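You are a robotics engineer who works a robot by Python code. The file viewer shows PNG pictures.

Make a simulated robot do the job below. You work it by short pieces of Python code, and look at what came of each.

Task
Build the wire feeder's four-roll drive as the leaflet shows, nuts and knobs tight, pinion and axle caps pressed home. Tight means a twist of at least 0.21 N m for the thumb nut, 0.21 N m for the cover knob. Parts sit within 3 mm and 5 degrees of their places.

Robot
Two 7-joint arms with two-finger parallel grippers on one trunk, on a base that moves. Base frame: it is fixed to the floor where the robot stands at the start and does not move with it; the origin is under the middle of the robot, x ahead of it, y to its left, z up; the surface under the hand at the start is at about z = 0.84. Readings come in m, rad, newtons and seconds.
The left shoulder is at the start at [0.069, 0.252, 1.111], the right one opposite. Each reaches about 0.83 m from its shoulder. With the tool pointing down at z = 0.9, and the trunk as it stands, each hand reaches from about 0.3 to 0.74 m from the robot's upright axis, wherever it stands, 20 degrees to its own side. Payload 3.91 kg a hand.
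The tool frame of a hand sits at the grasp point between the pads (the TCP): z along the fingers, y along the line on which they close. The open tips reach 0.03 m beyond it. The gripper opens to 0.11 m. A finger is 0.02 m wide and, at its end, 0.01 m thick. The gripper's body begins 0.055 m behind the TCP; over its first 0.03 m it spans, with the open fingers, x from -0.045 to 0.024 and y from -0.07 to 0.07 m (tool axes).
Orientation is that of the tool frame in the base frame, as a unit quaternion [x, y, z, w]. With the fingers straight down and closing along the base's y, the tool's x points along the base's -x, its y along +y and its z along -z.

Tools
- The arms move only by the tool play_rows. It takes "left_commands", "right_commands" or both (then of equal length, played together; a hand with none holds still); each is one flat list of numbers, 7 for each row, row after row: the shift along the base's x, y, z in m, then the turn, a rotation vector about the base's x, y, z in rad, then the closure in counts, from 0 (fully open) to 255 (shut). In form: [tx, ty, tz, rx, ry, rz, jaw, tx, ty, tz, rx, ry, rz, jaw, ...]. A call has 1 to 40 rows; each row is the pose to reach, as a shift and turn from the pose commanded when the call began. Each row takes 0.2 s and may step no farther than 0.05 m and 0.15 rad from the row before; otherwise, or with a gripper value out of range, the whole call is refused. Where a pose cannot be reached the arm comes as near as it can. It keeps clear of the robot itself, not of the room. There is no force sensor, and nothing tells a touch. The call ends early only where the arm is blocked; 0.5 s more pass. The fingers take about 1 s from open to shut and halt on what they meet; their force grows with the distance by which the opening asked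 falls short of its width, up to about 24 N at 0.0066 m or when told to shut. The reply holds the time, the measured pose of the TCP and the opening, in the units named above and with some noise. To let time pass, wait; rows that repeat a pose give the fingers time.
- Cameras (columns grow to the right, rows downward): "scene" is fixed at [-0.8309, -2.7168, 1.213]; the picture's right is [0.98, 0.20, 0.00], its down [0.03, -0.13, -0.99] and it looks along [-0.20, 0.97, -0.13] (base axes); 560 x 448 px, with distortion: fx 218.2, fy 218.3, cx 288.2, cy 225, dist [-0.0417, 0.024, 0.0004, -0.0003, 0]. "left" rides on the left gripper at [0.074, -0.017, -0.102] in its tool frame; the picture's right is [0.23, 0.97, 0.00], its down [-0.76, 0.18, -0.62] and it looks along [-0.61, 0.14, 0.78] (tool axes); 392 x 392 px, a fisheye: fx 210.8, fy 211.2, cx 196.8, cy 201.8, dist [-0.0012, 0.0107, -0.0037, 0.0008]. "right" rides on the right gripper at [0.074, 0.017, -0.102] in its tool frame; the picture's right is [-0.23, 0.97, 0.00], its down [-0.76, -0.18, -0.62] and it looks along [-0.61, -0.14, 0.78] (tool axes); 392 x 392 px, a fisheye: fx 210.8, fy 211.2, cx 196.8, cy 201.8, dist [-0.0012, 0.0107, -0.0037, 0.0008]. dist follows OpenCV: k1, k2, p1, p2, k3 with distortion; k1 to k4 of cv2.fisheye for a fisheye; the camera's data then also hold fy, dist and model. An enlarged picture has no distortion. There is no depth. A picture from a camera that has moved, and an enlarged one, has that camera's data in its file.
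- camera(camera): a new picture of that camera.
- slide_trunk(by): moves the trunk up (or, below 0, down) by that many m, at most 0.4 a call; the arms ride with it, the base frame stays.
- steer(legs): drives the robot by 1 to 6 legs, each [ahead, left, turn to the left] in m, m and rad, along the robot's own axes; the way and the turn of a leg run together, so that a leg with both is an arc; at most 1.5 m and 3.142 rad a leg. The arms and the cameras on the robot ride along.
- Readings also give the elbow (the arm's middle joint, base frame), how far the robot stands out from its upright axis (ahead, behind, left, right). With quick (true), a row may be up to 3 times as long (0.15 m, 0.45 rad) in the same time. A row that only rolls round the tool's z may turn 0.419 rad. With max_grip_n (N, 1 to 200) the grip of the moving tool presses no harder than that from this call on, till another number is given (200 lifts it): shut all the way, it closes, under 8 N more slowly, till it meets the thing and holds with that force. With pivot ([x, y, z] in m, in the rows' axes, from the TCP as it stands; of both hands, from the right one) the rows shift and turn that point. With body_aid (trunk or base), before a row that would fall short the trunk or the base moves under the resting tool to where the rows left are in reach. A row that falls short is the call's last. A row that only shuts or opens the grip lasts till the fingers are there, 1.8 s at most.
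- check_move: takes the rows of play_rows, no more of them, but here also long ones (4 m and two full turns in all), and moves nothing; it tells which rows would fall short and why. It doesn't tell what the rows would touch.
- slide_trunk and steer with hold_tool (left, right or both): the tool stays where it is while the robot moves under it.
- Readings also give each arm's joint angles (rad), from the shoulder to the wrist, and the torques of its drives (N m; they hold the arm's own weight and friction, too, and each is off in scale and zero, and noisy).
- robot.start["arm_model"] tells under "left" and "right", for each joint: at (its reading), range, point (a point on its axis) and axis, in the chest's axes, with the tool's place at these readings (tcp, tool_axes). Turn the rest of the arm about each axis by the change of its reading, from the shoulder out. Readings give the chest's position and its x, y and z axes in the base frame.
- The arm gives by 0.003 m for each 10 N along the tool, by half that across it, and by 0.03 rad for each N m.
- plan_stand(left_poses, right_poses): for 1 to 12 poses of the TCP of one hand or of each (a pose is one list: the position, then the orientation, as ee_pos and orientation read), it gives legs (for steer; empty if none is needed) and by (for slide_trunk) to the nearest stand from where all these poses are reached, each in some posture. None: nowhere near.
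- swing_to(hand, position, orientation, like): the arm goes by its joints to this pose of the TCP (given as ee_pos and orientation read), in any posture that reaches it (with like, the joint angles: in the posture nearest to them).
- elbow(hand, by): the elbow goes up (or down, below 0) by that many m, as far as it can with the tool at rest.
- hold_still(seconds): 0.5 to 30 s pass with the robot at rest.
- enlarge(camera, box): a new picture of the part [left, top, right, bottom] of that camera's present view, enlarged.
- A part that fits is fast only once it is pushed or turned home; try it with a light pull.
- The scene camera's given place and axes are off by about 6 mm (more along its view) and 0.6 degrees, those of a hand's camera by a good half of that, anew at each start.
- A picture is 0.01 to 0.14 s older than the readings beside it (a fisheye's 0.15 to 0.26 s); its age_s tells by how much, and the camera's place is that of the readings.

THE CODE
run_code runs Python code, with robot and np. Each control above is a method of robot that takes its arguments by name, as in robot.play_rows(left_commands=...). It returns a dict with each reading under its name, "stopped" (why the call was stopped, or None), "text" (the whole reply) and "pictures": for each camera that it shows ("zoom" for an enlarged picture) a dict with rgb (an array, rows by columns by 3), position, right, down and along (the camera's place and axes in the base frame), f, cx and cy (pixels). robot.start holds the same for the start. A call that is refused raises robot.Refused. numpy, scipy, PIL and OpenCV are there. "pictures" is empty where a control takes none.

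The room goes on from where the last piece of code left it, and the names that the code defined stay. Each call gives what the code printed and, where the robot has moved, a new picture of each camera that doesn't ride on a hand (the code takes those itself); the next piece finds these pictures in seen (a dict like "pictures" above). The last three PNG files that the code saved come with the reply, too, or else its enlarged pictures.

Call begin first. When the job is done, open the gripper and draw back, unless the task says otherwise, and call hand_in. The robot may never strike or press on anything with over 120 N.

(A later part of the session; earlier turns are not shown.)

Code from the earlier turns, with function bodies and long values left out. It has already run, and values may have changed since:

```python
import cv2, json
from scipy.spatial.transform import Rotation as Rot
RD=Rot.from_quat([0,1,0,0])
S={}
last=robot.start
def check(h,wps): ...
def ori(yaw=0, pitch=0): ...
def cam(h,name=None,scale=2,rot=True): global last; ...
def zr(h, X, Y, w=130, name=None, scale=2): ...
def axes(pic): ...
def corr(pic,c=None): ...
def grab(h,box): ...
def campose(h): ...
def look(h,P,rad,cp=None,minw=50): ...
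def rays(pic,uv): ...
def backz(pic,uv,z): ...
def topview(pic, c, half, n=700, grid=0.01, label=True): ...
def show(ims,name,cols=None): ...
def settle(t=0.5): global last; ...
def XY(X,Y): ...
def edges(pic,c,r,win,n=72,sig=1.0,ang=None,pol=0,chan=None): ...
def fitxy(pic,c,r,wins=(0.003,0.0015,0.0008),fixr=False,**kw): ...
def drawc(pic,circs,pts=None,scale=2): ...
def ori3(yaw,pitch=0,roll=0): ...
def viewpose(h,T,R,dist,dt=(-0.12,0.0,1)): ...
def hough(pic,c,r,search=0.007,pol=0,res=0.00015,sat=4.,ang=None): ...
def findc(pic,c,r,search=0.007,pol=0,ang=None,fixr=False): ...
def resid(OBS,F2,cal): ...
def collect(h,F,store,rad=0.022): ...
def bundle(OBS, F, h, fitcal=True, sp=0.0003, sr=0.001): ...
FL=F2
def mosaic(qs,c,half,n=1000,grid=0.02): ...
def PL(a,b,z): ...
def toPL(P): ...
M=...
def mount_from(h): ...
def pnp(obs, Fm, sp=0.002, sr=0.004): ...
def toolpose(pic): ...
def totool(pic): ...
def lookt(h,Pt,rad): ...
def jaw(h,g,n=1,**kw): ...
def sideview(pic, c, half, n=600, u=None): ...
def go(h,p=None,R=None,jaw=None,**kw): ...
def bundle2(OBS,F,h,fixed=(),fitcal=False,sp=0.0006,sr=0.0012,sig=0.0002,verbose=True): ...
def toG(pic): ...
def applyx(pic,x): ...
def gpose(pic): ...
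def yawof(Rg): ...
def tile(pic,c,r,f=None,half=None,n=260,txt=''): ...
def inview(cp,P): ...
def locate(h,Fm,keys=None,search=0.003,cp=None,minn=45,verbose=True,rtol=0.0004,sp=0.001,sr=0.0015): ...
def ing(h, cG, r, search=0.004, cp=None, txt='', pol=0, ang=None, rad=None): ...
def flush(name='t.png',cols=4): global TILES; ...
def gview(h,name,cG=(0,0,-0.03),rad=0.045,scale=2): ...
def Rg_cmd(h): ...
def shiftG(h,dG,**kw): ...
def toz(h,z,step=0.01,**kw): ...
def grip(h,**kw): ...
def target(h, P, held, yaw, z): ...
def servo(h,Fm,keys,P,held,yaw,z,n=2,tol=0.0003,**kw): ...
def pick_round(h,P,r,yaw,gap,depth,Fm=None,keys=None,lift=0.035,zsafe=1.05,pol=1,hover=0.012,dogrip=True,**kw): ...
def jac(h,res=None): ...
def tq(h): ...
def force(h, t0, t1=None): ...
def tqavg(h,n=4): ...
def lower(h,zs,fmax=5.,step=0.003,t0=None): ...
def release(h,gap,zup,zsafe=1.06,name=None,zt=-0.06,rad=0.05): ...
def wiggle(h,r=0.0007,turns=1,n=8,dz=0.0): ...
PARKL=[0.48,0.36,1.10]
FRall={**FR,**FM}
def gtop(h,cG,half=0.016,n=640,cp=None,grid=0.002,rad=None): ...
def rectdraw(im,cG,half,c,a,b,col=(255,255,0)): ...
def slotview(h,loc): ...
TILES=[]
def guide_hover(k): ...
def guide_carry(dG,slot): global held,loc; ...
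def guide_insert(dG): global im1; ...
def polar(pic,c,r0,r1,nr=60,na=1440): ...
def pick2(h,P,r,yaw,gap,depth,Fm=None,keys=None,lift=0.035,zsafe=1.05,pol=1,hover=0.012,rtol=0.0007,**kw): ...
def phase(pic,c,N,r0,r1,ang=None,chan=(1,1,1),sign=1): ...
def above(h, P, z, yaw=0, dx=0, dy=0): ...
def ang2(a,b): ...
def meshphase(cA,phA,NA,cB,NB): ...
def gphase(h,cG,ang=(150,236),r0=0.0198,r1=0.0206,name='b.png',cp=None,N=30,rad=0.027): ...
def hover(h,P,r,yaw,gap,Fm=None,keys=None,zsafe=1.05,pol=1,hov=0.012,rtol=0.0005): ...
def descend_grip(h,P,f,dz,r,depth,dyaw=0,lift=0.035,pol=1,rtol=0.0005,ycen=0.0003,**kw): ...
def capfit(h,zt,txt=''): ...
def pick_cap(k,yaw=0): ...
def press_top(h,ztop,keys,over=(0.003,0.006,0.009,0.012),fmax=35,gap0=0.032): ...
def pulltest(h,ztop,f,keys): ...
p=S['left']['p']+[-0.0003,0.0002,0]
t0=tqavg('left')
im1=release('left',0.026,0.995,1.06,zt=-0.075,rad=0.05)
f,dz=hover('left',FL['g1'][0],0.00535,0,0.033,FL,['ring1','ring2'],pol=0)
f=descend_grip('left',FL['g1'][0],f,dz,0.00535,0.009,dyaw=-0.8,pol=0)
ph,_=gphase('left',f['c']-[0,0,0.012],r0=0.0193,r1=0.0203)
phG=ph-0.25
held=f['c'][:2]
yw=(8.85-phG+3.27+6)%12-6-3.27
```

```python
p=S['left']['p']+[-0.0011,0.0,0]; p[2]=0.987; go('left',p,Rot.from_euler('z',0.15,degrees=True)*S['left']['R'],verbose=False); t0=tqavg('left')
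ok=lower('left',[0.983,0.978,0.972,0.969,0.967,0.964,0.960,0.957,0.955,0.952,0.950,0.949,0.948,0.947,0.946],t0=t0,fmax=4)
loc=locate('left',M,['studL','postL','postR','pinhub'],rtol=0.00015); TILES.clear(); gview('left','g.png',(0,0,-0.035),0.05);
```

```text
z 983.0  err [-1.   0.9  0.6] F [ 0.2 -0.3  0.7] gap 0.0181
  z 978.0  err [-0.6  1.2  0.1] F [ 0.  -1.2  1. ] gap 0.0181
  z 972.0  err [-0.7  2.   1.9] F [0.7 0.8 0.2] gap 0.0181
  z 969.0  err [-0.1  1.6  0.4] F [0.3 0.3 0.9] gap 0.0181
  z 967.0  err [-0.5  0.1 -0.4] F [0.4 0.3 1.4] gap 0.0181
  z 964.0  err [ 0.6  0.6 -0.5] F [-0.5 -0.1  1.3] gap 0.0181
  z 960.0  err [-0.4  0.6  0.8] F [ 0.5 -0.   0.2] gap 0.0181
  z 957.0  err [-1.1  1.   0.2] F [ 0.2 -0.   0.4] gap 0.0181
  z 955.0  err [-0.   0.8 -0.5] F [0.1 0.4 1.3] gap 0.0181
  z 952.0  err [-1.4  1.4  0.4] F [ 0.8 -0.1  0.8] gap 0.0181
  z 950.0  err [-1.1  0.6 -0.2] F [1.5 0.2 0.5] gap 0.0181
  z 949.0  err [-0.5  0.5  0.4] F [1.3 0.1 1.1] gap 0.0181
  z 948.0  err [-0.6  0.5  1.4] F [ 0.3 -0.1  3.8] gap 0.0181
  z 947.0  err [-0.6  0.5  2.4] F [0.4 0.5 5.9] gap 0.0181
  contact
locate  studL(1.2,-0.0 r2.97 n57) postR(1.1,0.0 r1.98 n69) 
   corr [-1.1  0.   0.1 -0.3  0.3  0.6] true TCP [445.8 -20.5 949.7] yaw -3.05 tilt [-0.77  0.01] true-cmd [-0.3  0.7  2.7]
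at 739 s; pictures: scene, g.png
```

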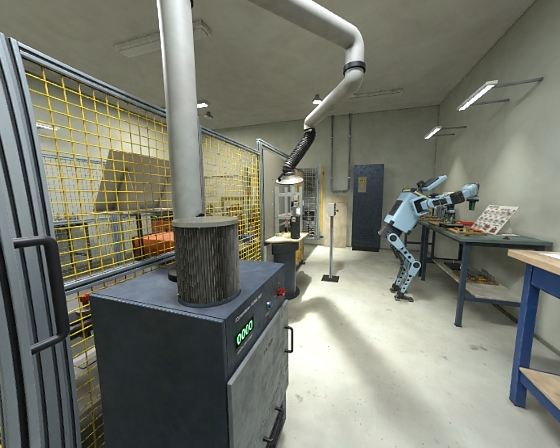

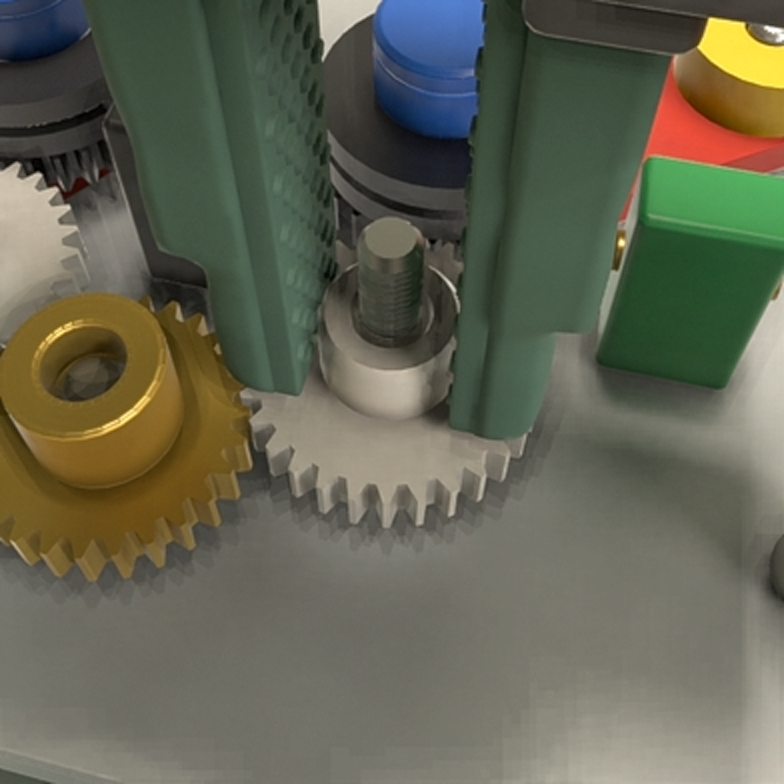

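```python
toz('left',0.949,verbose=False)
im1=release('left',0.026,0.995,1.06,zt=-0.075,rad=0.06)
f,dz=hover('left',FL['ring1'][0],0.00985,0,0.054,FL,['ring2'],pol=0)
f=descend_grip('left',FL['ring1'][0],f,dz,0.00985,0.004,pol=0)
fo=ing('left',[0,0,-0.026],0.0196,0.002,txt='outer')
flush(); show([cv2.resize(im1,None,fx=2,fy=2,interpolation=cv2.INTER_CUBIC),gview('left',None,(0,0,-0.03),0.04,2)],'g.png')
```

```text
locate  ring2(-1.4,-0.3 r9.84 n72) 
   corr [ 1.3  0.1  0.2  0.1 -0.3 -0.2] true TCP [504.9 314.4 918.7] yaw -0.24 tilt [-0.15 -0.23] true-cmd [-0.4  1.1  1. ]
  inG hover [  0.41  -1.24 -42.97] r 9.85 n 72 rms 0.02 sc 0.80
  inG down [  0.32   0.6  -26.  ] r 9.87 n 72 rms 0.02 sc 0.81
gripped, gap 0.0377
  inG held [  0.32   0.29 -26.  ] r 9.87 n 72 rms 0.02 sc 0.77
  inG outer [  0.33   0.31 -26.  ] r 19.66 n 65 rms 0.06 sc 0.67
at 752 s; pictures: scene, t.png, g.png
```

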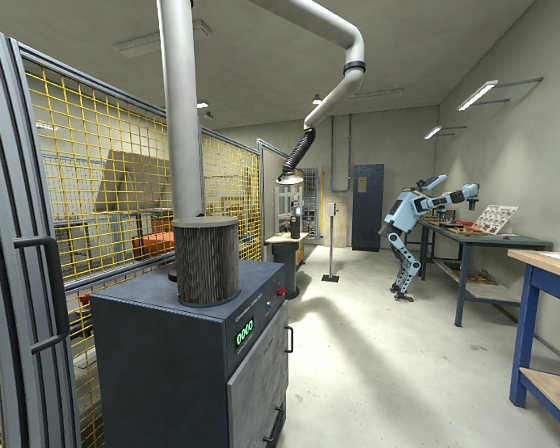

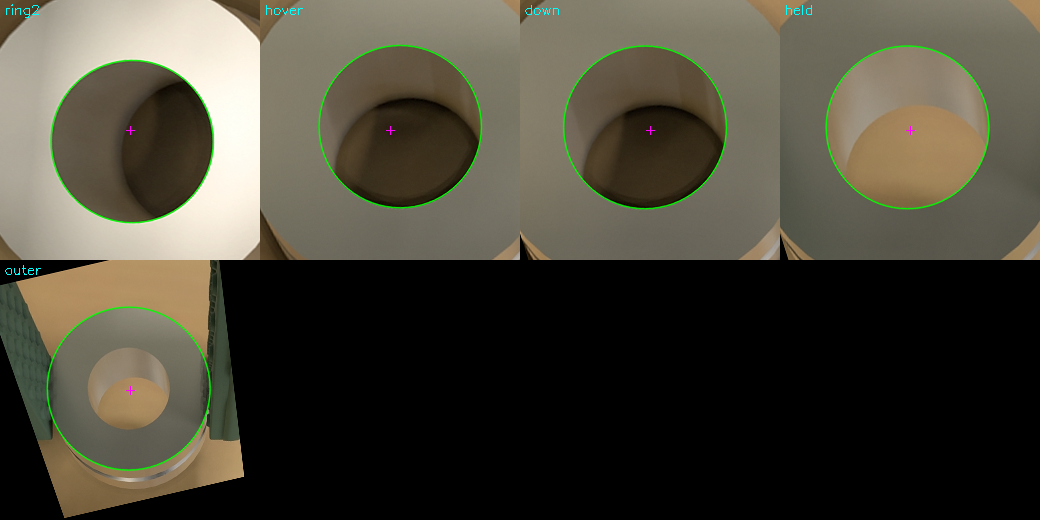

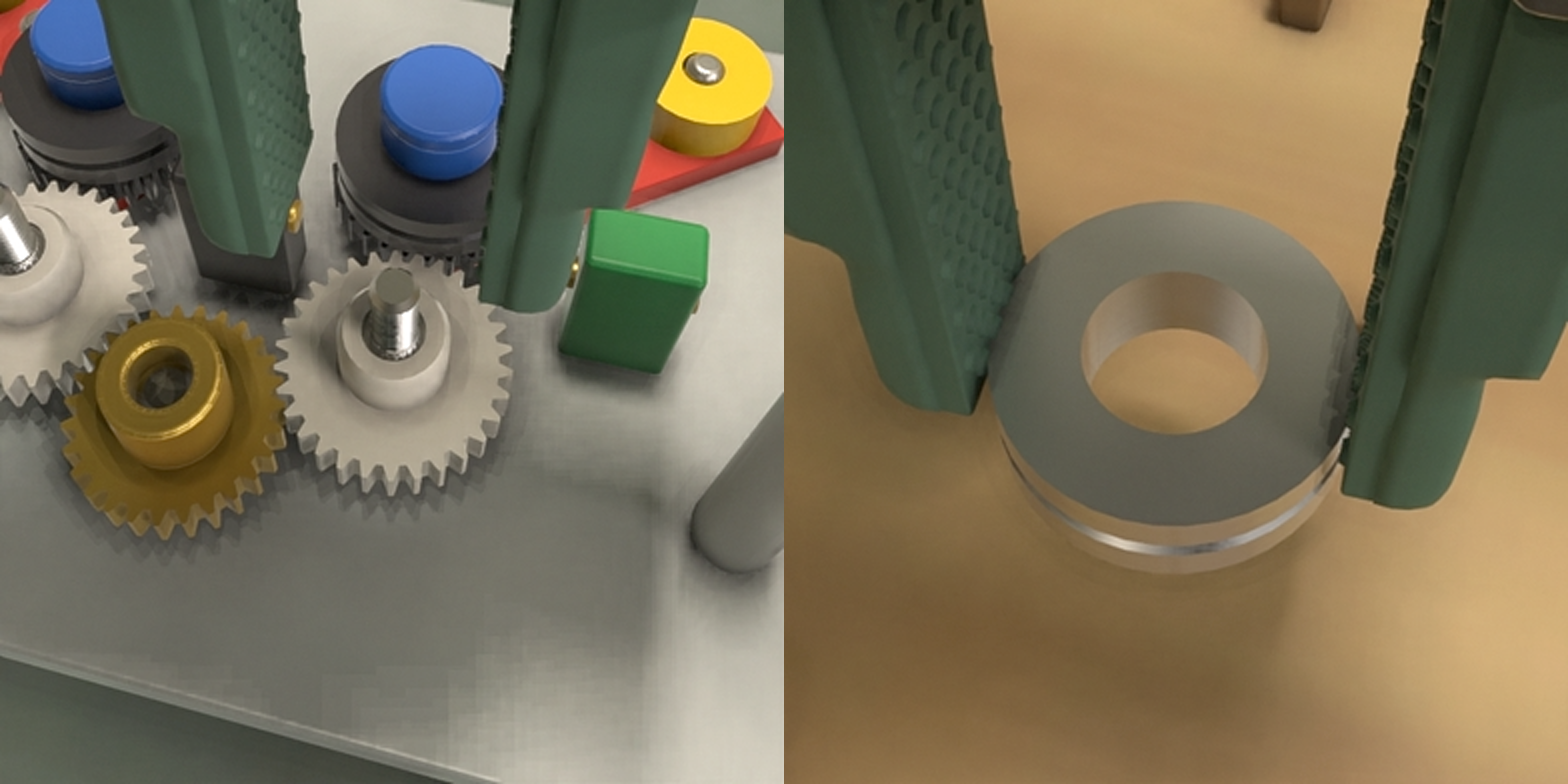

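```python
def servo2(h,Fm,keys,P,heldG,z,n=2,tol=0.0005,gain=0.8,**kw):
    for i in range(n+1):
        settle(0.7); loc=locate(h,Fm,keys,**kw)
        if loc is None: return None
        d=np.array(P)-(loc['p']+loc['R']@np.array(heldG)); d[2]=z-loc['p'][2]
        print('   need mm',np.round(d*1000,2))
        if (np.hypot(*d[:2])<tol and abs(d[2])<0.0012) or i==n: loc['need']=d; return loc
        go(h,S[h]['p']+gain*d,verbose=False)
def place_ring(s,f):
    global loc,t0
    held=f['c'][:2]; yw=-3.27; P=M['stud'+s][0]; hg=[held[0],held[1],-0.038]
    toz('left',1.06,0.04,verbose=False)
    go('left',target('left',P,held,yw,1.06),ori(yw),verbose=False); toz('left',0.988,0.02,verbose=False)
    keys=['studL','studR','postL','postR']
    loc=servo2('left',M,keys,P,hg,0.988,n=1,rtol=0.00015)
    toz('left',S['left']['p'][2]-0.017,0.004,verbose=False)
    loc=servo2('left',M,keys,P,hg,0.971,n=2,rtol=0.00015); TILES.clear()
    ing('left',[0,0,-0.026],0.00985,0.002,txt='ring'); ing('left',[0,0,0.944-loc['p'][2]],0.003,0.002,txt='stud'); flush()
    gview('left','g.png',(0,0,-0.035),0.05)
place_ring('L',f)
```

```text
locate  studR(-0.5,0.2 r2.97 n64) postL(-0.4,0.1 r1.98 n60) postR(-0.6,0.3 r1.97 n64) 
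   corr [ 0.4 -0.2  0.1 -0.4  0.3  0.9] true TCP [449.   48.3 988.8] yaw -3.45 tilt [-0.31 -0.16] true-cmd [-0.6  0.6  0.8]
   need mm [ 0.38 -0.74 -0.84]
locate  studR(-0.5,0.9 r2.95 n63) postL(-0.6,-0.0 r1.97 n61) postR(-0.6,1.6 r1.95 n64) 
   corr [ 0.1 -0.6  0.9 -0.3  0.4  0.3] true TCP [449.3  47.5 987.7] yaw -3.48 tilt [-0.36 -0.12] true-cmd [-0.6  0.4  0.3]
   need mm [0.07 0.16 0.33]
locate  studR(-0.9,0.6 r2.98 n72) postL(-1.2,1.0 r2.00 n61) 
   corr [ 1.2 -0.7 -0.2  0.5  0.2 -1.8] true TCP [449.7  47.5 971.2] yaw -3.52 tilt [-0.37 -0.1 ] true-cmd [-0.3  0.4  0.9]
   need mm [-0.29  0.1  -0.18]
  inG ring [  0.36   0.29 -26.  ] r 9.87 n 69 rms 0.03 sc 0.71
  inG stud [  0.36   0.54 -27.18] r 3.11 n 54 rms 0.11 sc 0.62
at 760 s; pictures: scene, t.png, g.png
```

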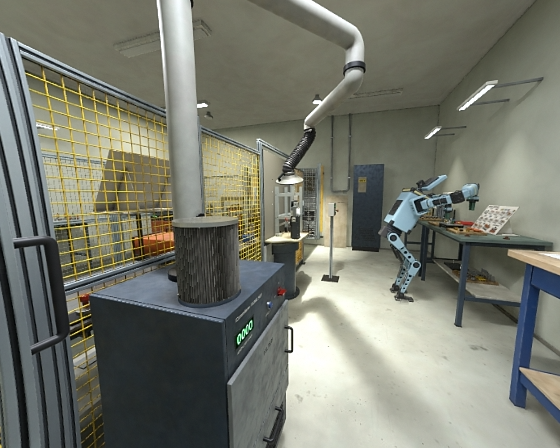

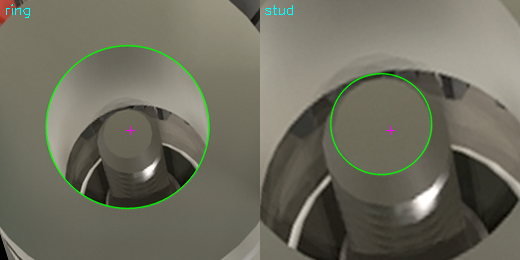

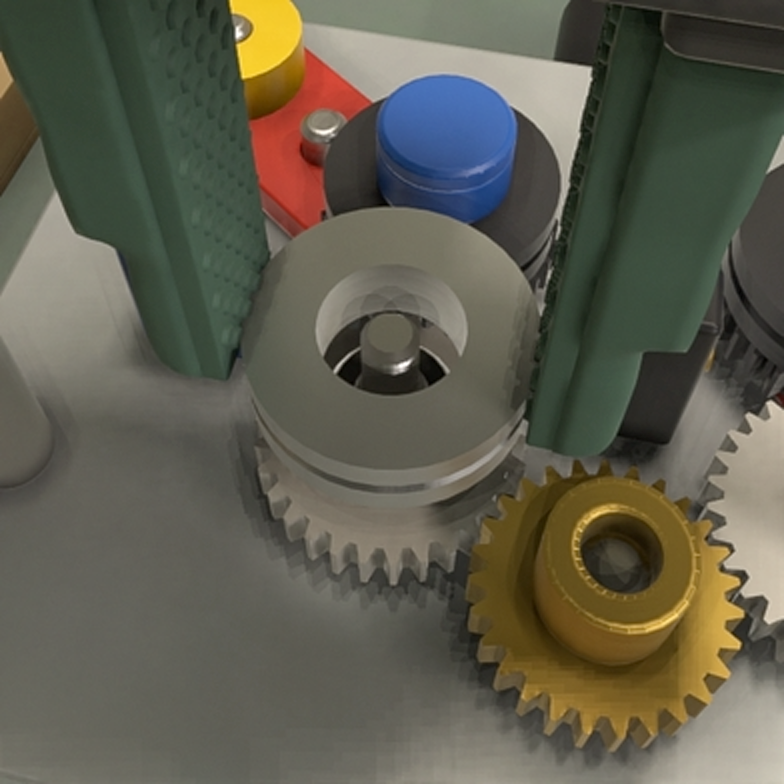

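```python
def ring_down():
    global t0,loc
    toz('left',0.969,verbose=False); t0=tqavg('left')
    ok=lower('left',[0.9665,0.965,0.9635,0.9625,0.9615],t0=t0,fmax=2.5)
    loc=locate('left',M,['studL','studR','postL','postR'],rtol=0.00015); TILES.clear()
    f=ing('left',[0,0,-0.026],0.00985,0.002,txt='ring'); flush(); gview('left','g.png',(0,0,-0.035),0.05); return ok
ring_down()
```

```text
z 966.5  err [-2.   0.4  0.7] F [-0.6  0.9  0.1] gap 0.0376
  z 965.0  err [0.2 2.2 0.3] F [-0.4  0.1  0.4] gap 0.0376
  z 963.5  err [-0.1  0.9 -0.3] F [0.9 0.  1.4] gap 0.0376
  z 962.5  err [-0.5  2.1 -0.8] F [ 0.1  0.2 -0.3] gap 0.0376
  z 961.5  err [-0.5  2.1 -0.1] F [ 0.4  0.2 -0.2] gap 0.0376
locate  studL(0.1,-0.8 r3.11 n55) studR(-0.1,-1.0 r2.99 n72) postL(-0.2,-0.5 r1.99 n56) 
   corr [ 0.4  0.7 -0.3  0.9  0.9 -0.1] true TCP [449.9  48.1 962.4] yaw -3.48 tilt [-0.3  -0.15] true-cmd [-0.   1.   0.9]
  inG ring [  0.35   0.31 -26.  ] r 9.86 n 61 rms 0.03 sc 0.67
at 768 s; pictures: scene, t.png, g.png
```

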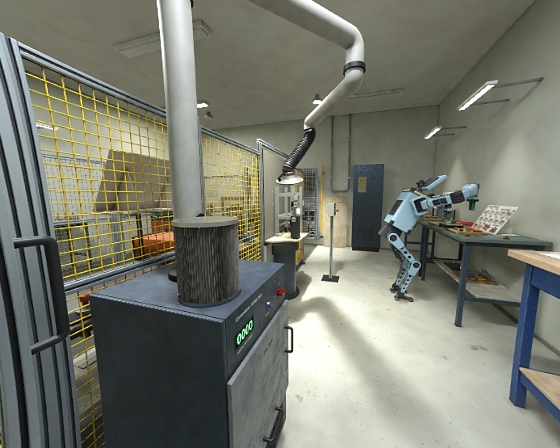

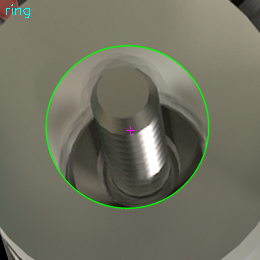

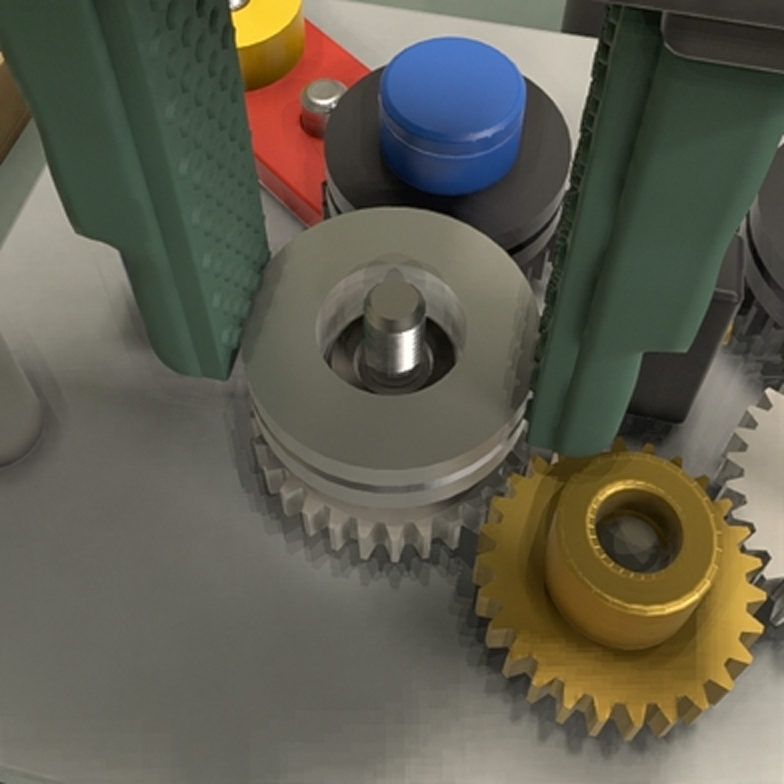

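```python
def ring_release(s):
    jaw('left',0.046,2,verbose=False); settle(0.5); toz('left',0.985,0.008,verbose=False); settle(0.5)
    cp=campose('left'); loc=locate('left',M,['studL','studR','postL','postR'],rtol=0.00015,cp=cp); TILES.clear()
    c=np.array([*M['stud'+s][0][:2],0.9286]); q=applyx(look('left',c,0.028,cp),loc['x']); f=findc(q,c,0.0196,0.004); TILES.append(tile(q,c,0.0196,f,n=500,half=0.028))
    print('ring at z 928.6: offset',np.round((f['c']-c)*1000,2),'r',round(f['r']*1000,2),f['n']); flush(); gview('left','g.png',(0,0,-0.06),0.05)
ring_release('L')
```

```text
locate  studL(-0.3,1.0 r2.97 n61) studR(-0.4,1.5 r2.93 n63) postL(-0.5,0.2 r1.96 n61) 
   corr [-0.2 -1.   1.2 -0.5  0.3  0.4] true TCP [449.7  48.  985.8] yaw -3.44 tilt [-0.37 -0.18] true-cmd [-0.2  0.9  0.8]
ring at z 928.6: offset [0.55 0.42 0.  ] r 19.66 64
at 771 s; pictures: scene, t.png, g.png
```

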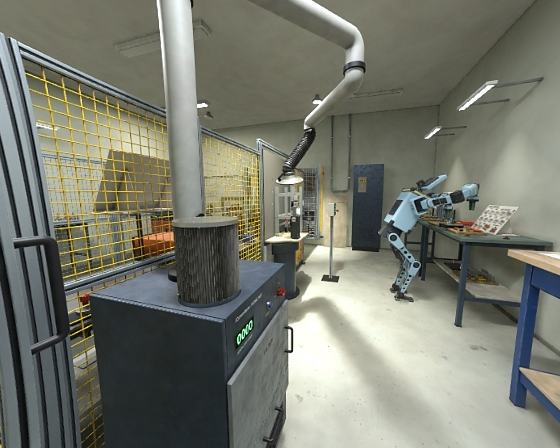

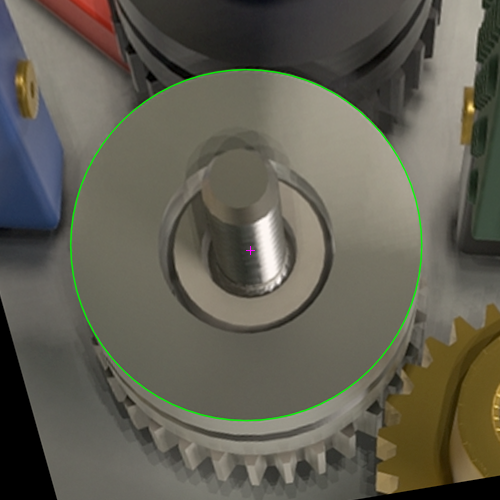

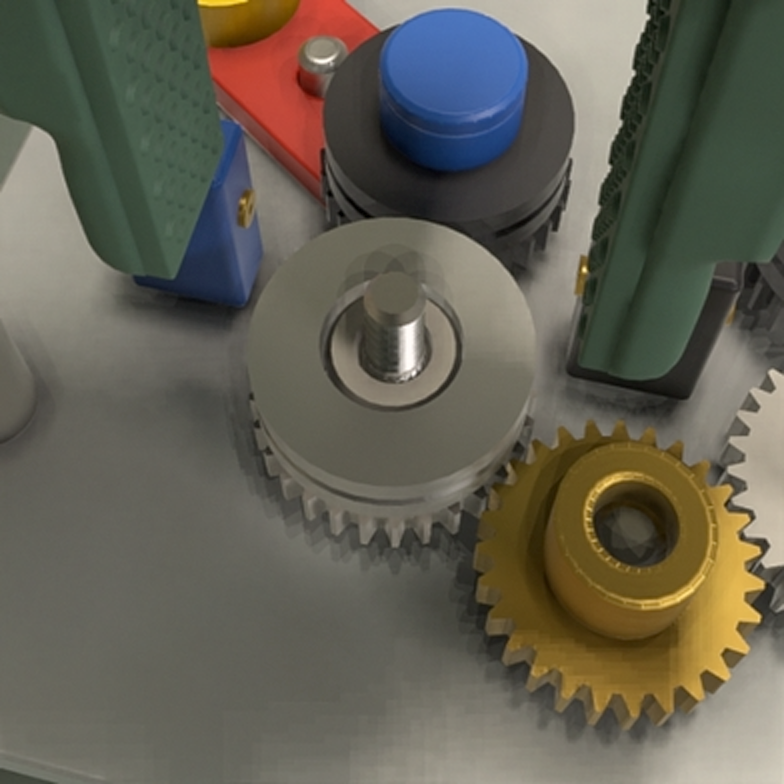

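```python
toz('left',1.06,0.04,verbose=False)
f,dz=hover('left',FL['ring2'][0],0.00985,70,0.054,None,None,pol=0)
f=descend_grip('left',FL['ring2'][0],f,0.0-0.0007,0.00985,0.004,pol=0)
fo=ing('left',[0,0,-0.026],0.0196,0.002,txt='outer'); flush('b.png')
assert 0.036<last['left_finger_gap']<0.040
place_ring('R',f)
```

```text
inG hover [ -0.72  -0.47 -41.9 ] r 9.91 n 72 rms 0.02 sc 0.93
  inG down [ -0.84  -0.39 -26.  ] r 9.90 n 72 rms 0.02 sc 0.95
gripped, gap 0.0386
  inG held [  0.32   0.36 -26.  ] r 9.89 n 72 rms 0.02 sc 0.93
  inG outer [  0.33   0.37 -26.  ] r 19.73 n 67 rms 0.05 sc 0.84
locate  studL(0.1,-1.1 r2.95 n56) postL(-0.2,-1.9 r1.97 n63) postR(-0.1,-0.2 r1.97 n65) 
   corr [-0.2  0.4  0.9  1.1  1.7  0.7] true TCP [445.5 -19.6 988.7] yaw -3.18 tilt [-0.14  0.03] true-cmd [-0.2  0.8  0.7]
   need mm [ 0.08 -0.81 -0.72]
locate  studL(-0.6,0.2 r2.96 n57) postL(-0.9,-0.3 r1.98 n65) postR(-0.8,1.0 r1.96 n65) 
   corr [ 0.4 -0.6  0.8 -0.2  0.8 -0.1] true TCP [445.8 -20.2 987.7] yaw -3.18 tilt [-0.18  0.04] true-cmd [-0.   0.9  0.3]
   need mm [-0.15 -0.2   0.3 ]
locate  studL(-0.1,-0.1 r2.95 n54) studR(0.0,0.4 r2.95 n68) postL(-0.3,-0.8 r1.98 n56) postR(-0.1,0.7 r1.97 n65) 
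   corr [-0.3 -0.4  0.7  0.5  0.8 -0.1] true TCP [445.3 -20.5 971.1] yaw -3.27 tilt [-0.4  -0.17] true-cmd [-0.5  0.6  0.6]
   need mm [ 0.2  -0.04 -0.06]
  inG ring [  0.33   0.36 -26.  ] r 9.90 n 68 rms 0.06 sc 0.70
  inG stud [  0.66   0.4  -27.06] r 2.97 n 67 rms 0.04 sc 0.71
at 791 s; pictures: scene, b.png, t.png, g.png
```

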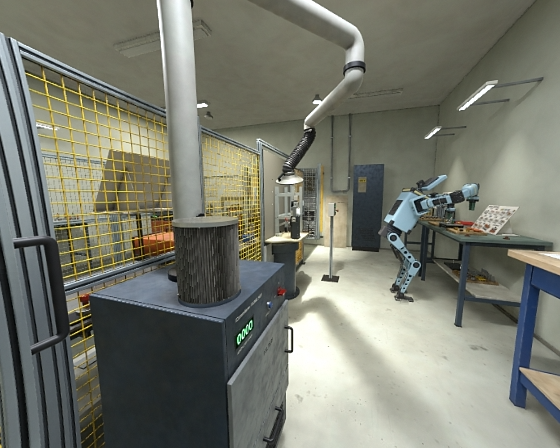

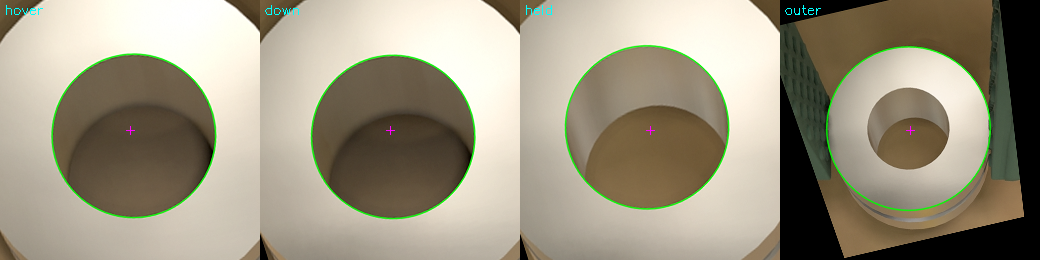

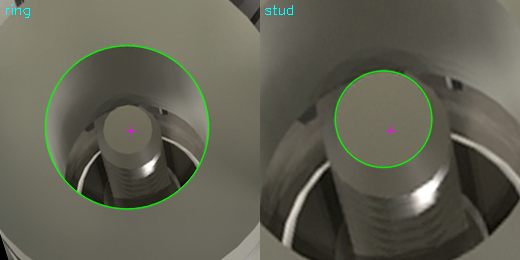

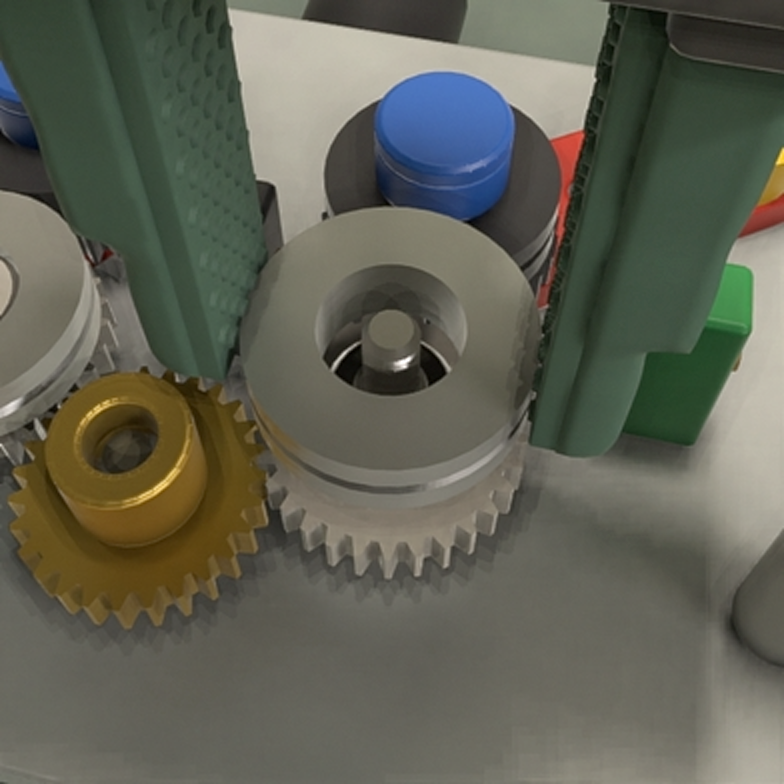

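```python
shiftG('left',[0.0003,0,0],verbose=False)
ok=ring_down()
if ok and loc['p'][2]<0.9632: ring_release('R')
```

```text
z 966.5  err [-1.   1.4 -0.1] F [ 0.7  0.3 -0.1] gap 0.0386
  z 965.0  err [-0.2  1.5  0.2] F [0.  0.6 0.3] gap 0.0386
  z 963.5  err [-1.6  1.1 -1.6] F [0.4 0.2 0.1] gap 0.0386
  z 962.5  err [-0.6  0.8 -0.3] F [ 0.1  0.5 -0. ] gap 0.0386
  z 961.5  err [-0.6  0.8  0.4] F [0.3 0.3 0.8] gap 0.0386
locate  studL(-1.8,1.1 r2.98 n48) studR(-1.6,1.4 r2.96 n69) postL(-2.2,0.2 r1.96 n63) postR(-1.6,1.7 r1.97 n65) 
   corr [ 1.4 -1.6  0.6  1.5  1.  -1.2] true TCP [445.7 -20.6 962.2] yaw -3.23 tilt [-0.41 -0.22] true-cmd [-0.4  0.5  0.7]
  inG ring [  0.32   0.36 -26.  ] r 9.89 n 65 rms 0.04 sc 0.71
locate  studL(-0.4,0.6 r2.98 n55) studR(-0.5,0.5 r3.02 n59) postL(-0.4,0.7 r1.98 n64) postR(-0.7,0.3 r1.99 n66) 
   corr [ 0.8 -0.6 -0.2  0.5  1.5  1.5] true TCP [445.6 -20.6 985.3] yaw -3.28 tilt [-0.35 -0.16] true-cmd [-0.5  0.5  0.3]
ring at z 928.6: offset [-0.08 -0.06  0.  ] r 19.69 69
at 801 s; pictures: scene, t.png, g.png
```

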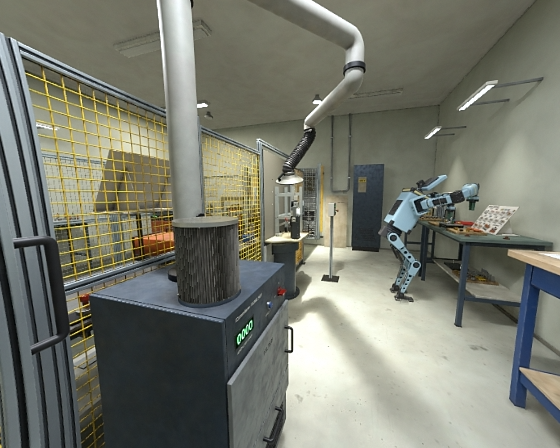

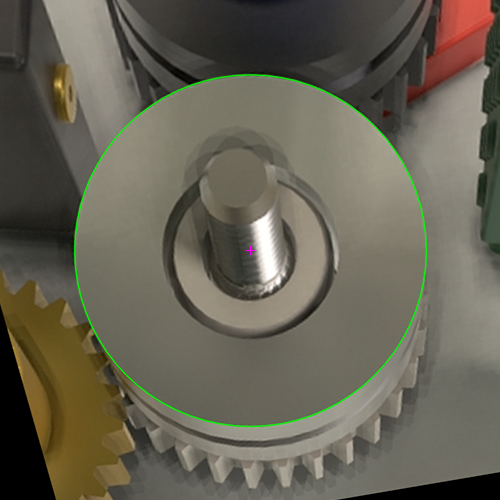

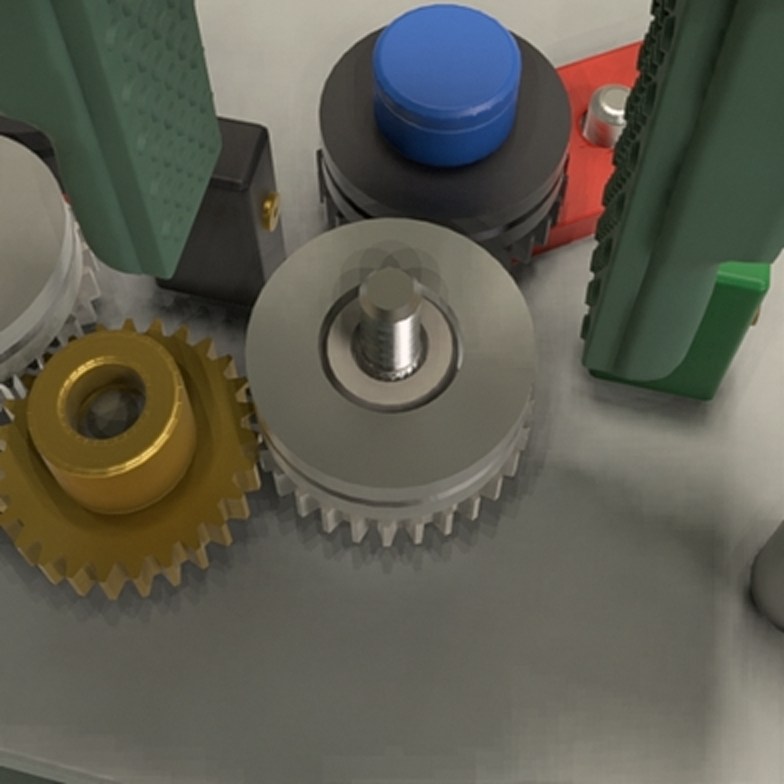

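```python
toz('left',1.08,0.04,verbose=False); go('left',[0.48,0.20,1.10],RD,verbose=False); go('left',PARKL,RD)
RK=['nut1','nut2','cL','cR']
f,dz=hover('right',FRall['nut1'][0],0.00428,0,0.044,FRall,['nut2','cL','cR'])
f=descend_grip('right',FRall['nut1'][0],f,dz,0.00428,0.0105,ycen=0.0004)
fn=f; flush(); gview('right','g.png',(0,0,-0.03),0.035)
toz('right',1.06,0.04,verbose=False)
P=M['studL'][0]; go('right',target('right',P,fn['c'][:2],-3,1.06),ori(-3)); toz('right',0.998,0.02); print(last['text'])
```

```text
left at [0.4775 0.3626 1.1002] err mm [-2.5  2.6  0.2] rot err deg [-0.23 -0.23  0.  ] gap 0.0462
locate  nut2(-0.5,1.6 r4.27 n72) 
   corr [-0.1 -1.   0.6 -0.4 -0.1 -0.2] true TCP [ 399.  -266.5  932. ] yaw -0.01 tilt [-0.   0.1] true-cmd [-0.  -2.2 -0. ]
  inG hover [  0.24   2.19 -41.96] r 4.33 n 72 rms 0.02 sc 0.71
  inG down [ -0.98  -0.73 -19.5 ] r 4.34 n 72 rms 0.02 sc 0.70
gripped, gap 0.0277
  inG held [ -0.14   0.49 -19.5 ] r 4.33 n 72 rms 0.02 sc 0.74
right at [0.4498 0.0471 1.0592] err mm [-0.3 -0.4 -0.8] rot err deg [-0.11  0.23  0.14] gap 0.0277
right at [0.4505 0.0465 0.9969] err mm [ 0.4 -1.  -1.1] rot err deg [0.01 0.34 0.14] gap 0.0277
clock: 817.9
left_ee_pos: [0.4785, 0.3603, 1.1013]
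left_orientation: [0.0, 1.0, -0.001, 0.003]
left_finger_gap: 0.0462
left_joint angles: [2.477, 1.072, -1.593, 1.747, 1.829, -1.862, 0.71]
left_joint torques: [16.21, -5.29, 7.25, -0.99, 0.36, 0.02, -0.02]
left_elbow: [0.2395, 0.5313, 1.1927]
right_ee_pos: [0.4505, 0.0465, 0.9969]
right_orientation: [0.025, 1.0, 0.0, -0.003]
right_finger_gap: 0.0277
right_joint angles: [2.307, 0.101, -1.651, 1.588, -1.325, 1.517, -1.621]
right_joint torques: [24.25, 1.86, 5.45, -1.1, -0.06, -0.06, -0.01]
right_elbow: [0.3936, -0.2565, 1.1989]
right joints allow a turn about the tool's z of: [4.887, -1.396]
trunk travel left (down, up): [-0.383, 0.131]
robot x, y, heading: [-0.0006, -0.0016, 0.003]
stands out: [0.53, 0.297, 0.598, 0.32]
chest position: [0.0493, 0.0005, 1.1292]
chest axes: [[0.8807, 0.0, -0.4736], [0.0, 1.0, 0.0], [0.4736, 0.0, 0.8807]]
at 818 s; pictures: scene, t.png, g.png
```

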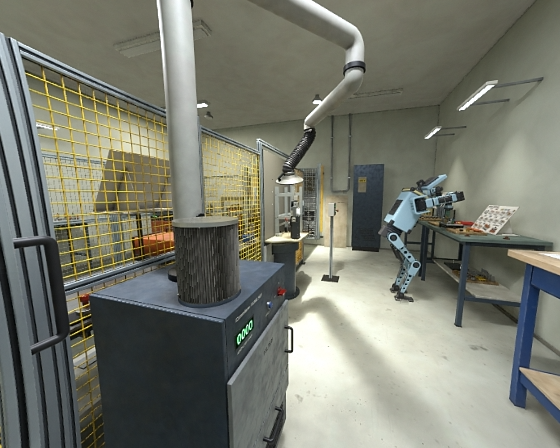

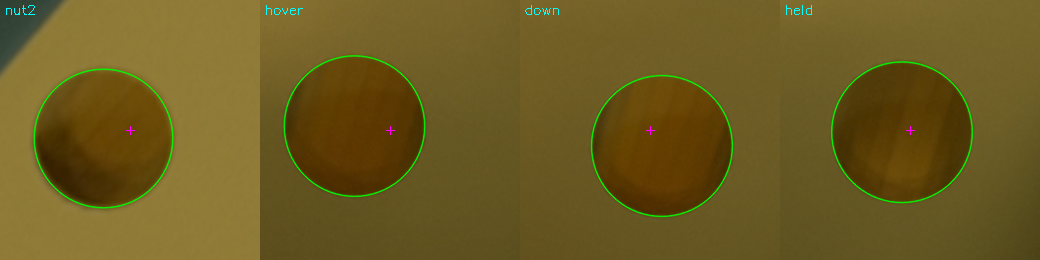

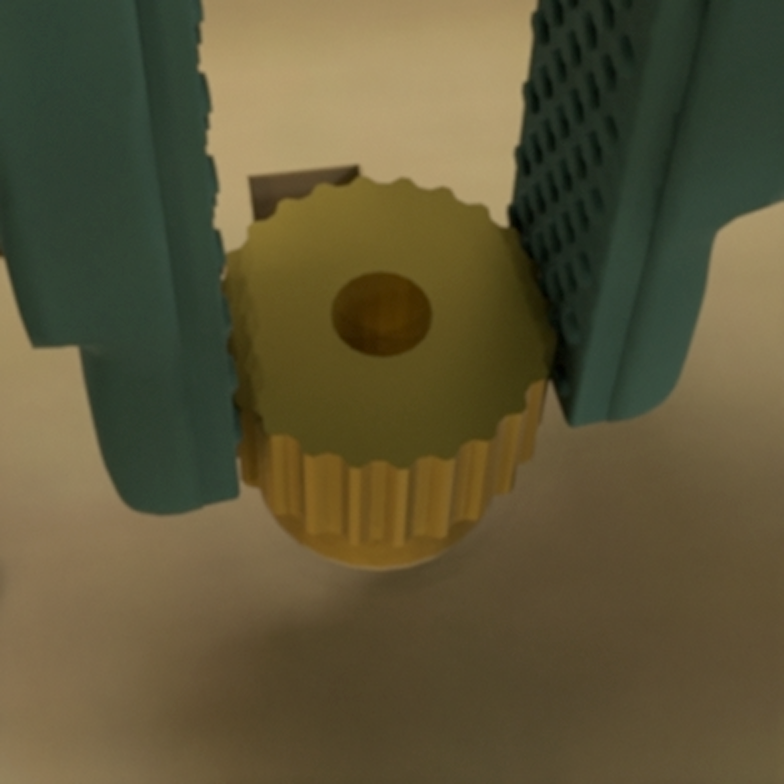

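```python
hg=np.array([fn['c'][0],fn['c'][1],-0.0455]); YW=60
go('right',target('right',P,hg,YW,0.997),ori(YW),rstep=0.2)
loc=servo2('right',M,['studL','studR','postL','postR','pinhub','bushL','bushR'],P,hg,0.995,n=3,rtol=0.00015,tol=0.0004)
flush(cols=7); gview('right','g.png',(0,0,-0.05),0.04);
```

```text
right at [0.4505 0.0465 0.9966] err mm [ 0.1 -1.3 -0.4] rot err deg [-0.06  0.1   0.16] gap 0.0277
locate  studR(0.6,-0.7 r3.00 n72) postL(0.6,0.4 r1.98 n64) postR(0.5,-1.5 r2.07 n49) bushR(0.7,-0.5 r14.09 n72) 
   corr [-0.5  1.4 -1.  -3.4 -2.  -2.6] true TCP [451.5  46.3 996.2] yaw 59.83 tilt [-0.08  0.41] true-cmd [ 1.1 -1.6 -0.8]
   need mm [-1.13  1.88 -1.19]
locate  studR(0.5,0.6 r2.97 n72) postL(0.4,0.0 r1.96 n63) bushR(0.1,1.2 r13.95 n71) 
   corr [-0.8  0.   0.8 -3.1 -0.5 -2. ] true TCP [451.   48.1 996. ] yaw 59.85 tilt [-0.11  0.34] true-cmd [ 1.5 -1.3 -0.1]
   need mm [-0.67  0.03 -0.95]
locate  studR(1.3,0.0 r2.99 n72) postL(1.3,0.4 r1.97 n53) bushR(1.1,0.4 r14.03 n71) 
   corr [-1.3  0.4 -0.1 -2.6 -0.5 -1.3] true TCP [450.2  47.9 994.6] yaw 59.85 tilt [0.01 0.42] true-cmd [ 1.2 -1.5 -0.7]
   need mm [0.29 0.27 0.39]
at 822 s; pictures: scene, t.png, g.png
```

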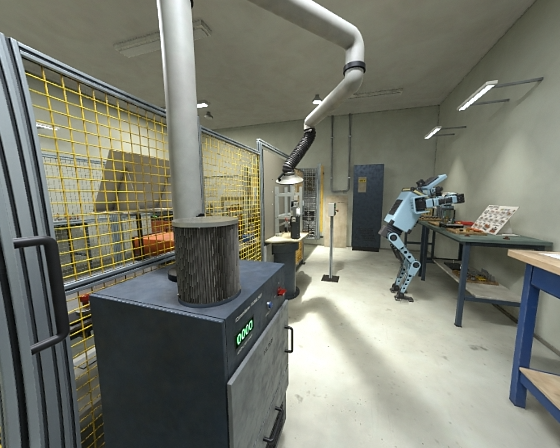

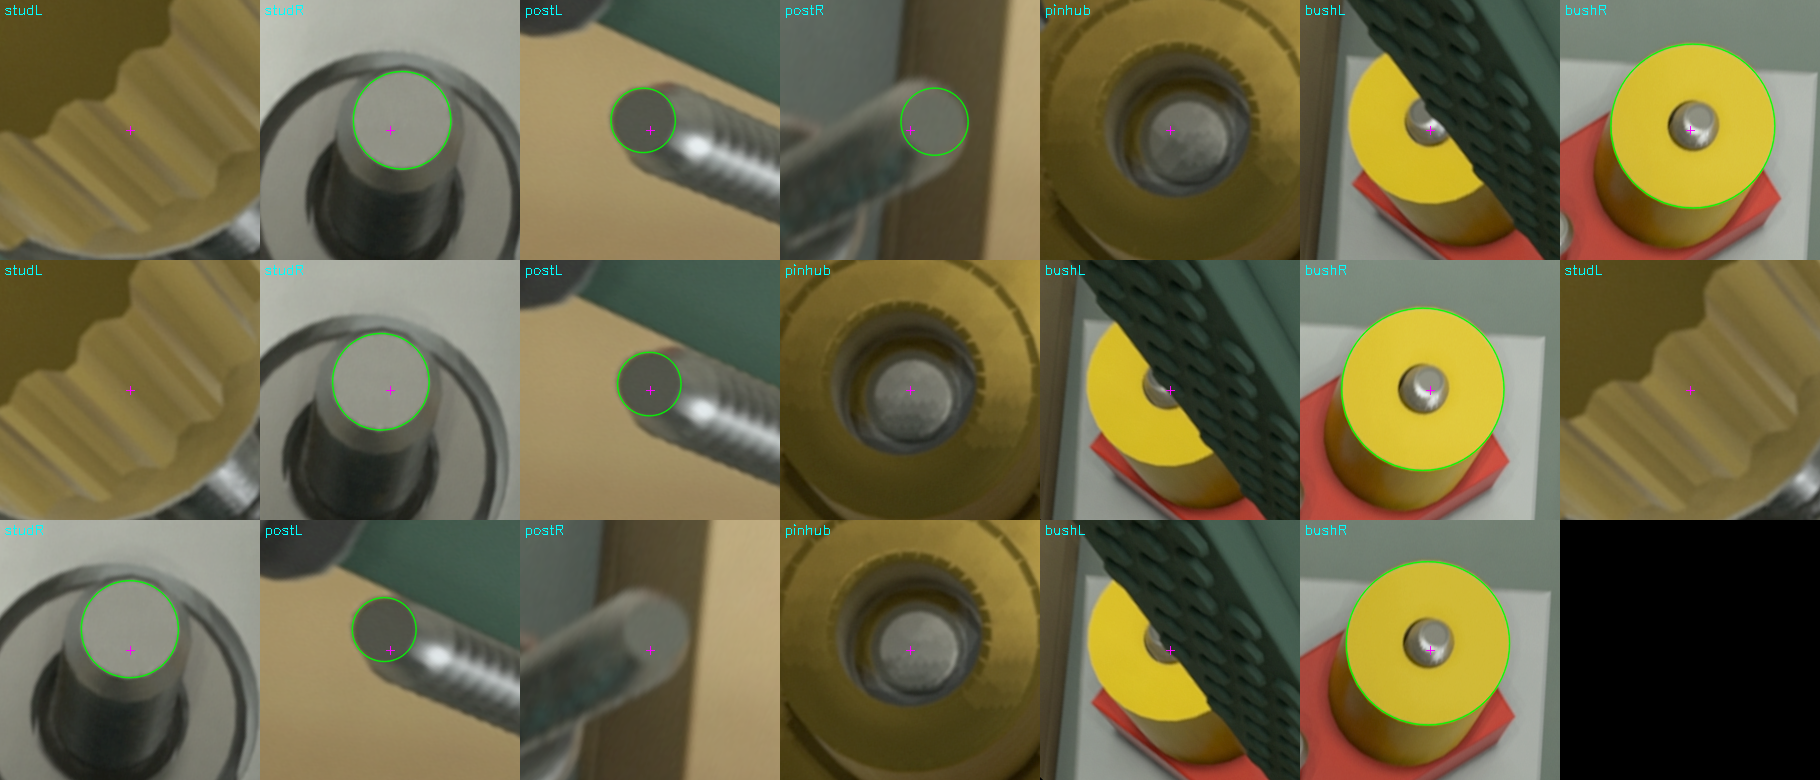

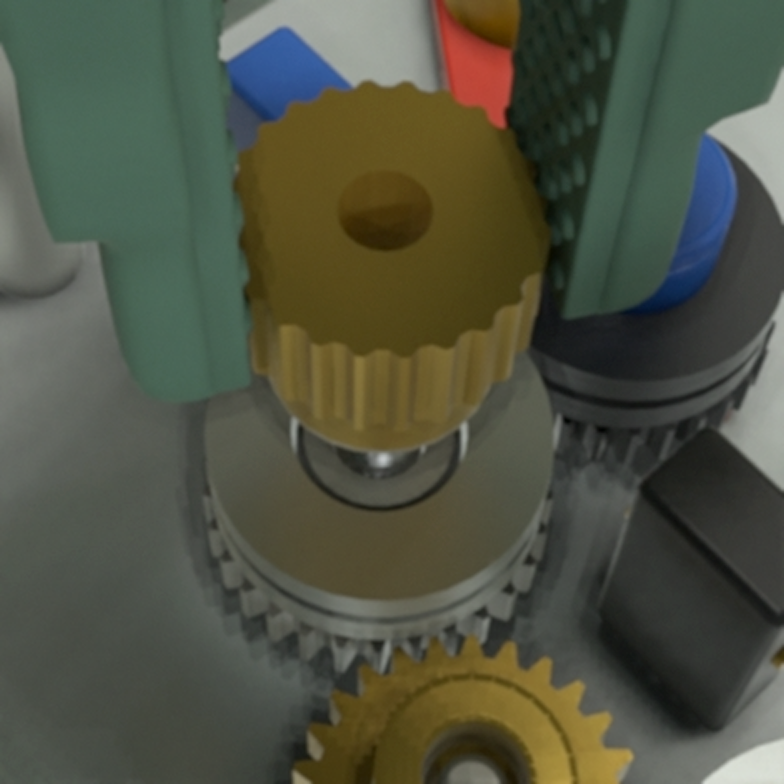

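```python
toz('right',0.993,verbose=False); t0=tqavg('right')
ok=lower('right',[0.991,0.989,0.9875,0.986,0.9845,0.983,0.9815,0.980,0.9785,0.977,0.9755,0.974,0.973],t0=t0,fmax=3.5)
NK=['studL','studR','postL','postR','bushL','bushR','pinhub']
loc=locate('right',M,NK,rtol=0.00015); TILES.clear(); f=ing('right',[0,0,-0.0195],0.0043,0.002,txt='nut',pol=1); flush(); gview('right','g.png',(0,0,-0.04),0.04);
```

```text
z 991.0  err [-0.1 -1.4  1. ] F [ 0.  -0.3  0.1] gap 0.0277
  z 989.0  err [ 1.3 -1.2 -0.5] F [-0.2 -0.1  0.7] gap 0.0277
  z 987.5  err [-0.9 -1.7  0.1] F [-0.1  0.5  0.6] gap 0.0277
  z 986.0  err [ 1.4 -2.  -0.1] F [0.4 0.2 0.1] gap 0.0277
  z 984.5  err [ 0.1 -2.2 -0.7] F [0.1 0.1 0.1] gap 0.0277
  z 983.0  err [ 1.1 -1.1 -0.2] F [ 0.3 -0.2  0.3] gap 0.0277
  z 981.5  err [ 1.4 -2.1  0.7] F [ 0.  -0.2  0.5] gap 0.0277
  z 980.0  err [ 0.5 -1.8 -1.4] F [ 0.4 -0.   0.3] gap 0.0277
  z 978.5  err [ 1.4 -1.9 -0.6] F [ 0.8  0.3 -1.6] gap 0.0277
  z 977.0  err [ 1.4 -1.9  0.9] F [-0.2 -1.3  3.5] gap 0.0277
  contact
locate  studR(1.3,-0.3 r3.13 n67) bushR(1.2,0.1 r14.07 n71) 
   corr [-1.3  0.5  0.2 -0.7  0.  -2.1] true TCP [449.7  47.7 978.4] yaw 59.87 tilt [0.01 0.31] true-cmd [ 0.7 -1.7  1.4]
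  inG nut [ -0.18   0.53 -19.5 ] r 4.33 n 61 rms 0.04 sc 0.39
at 835 s; pictures: scene, t.png, g.png
```

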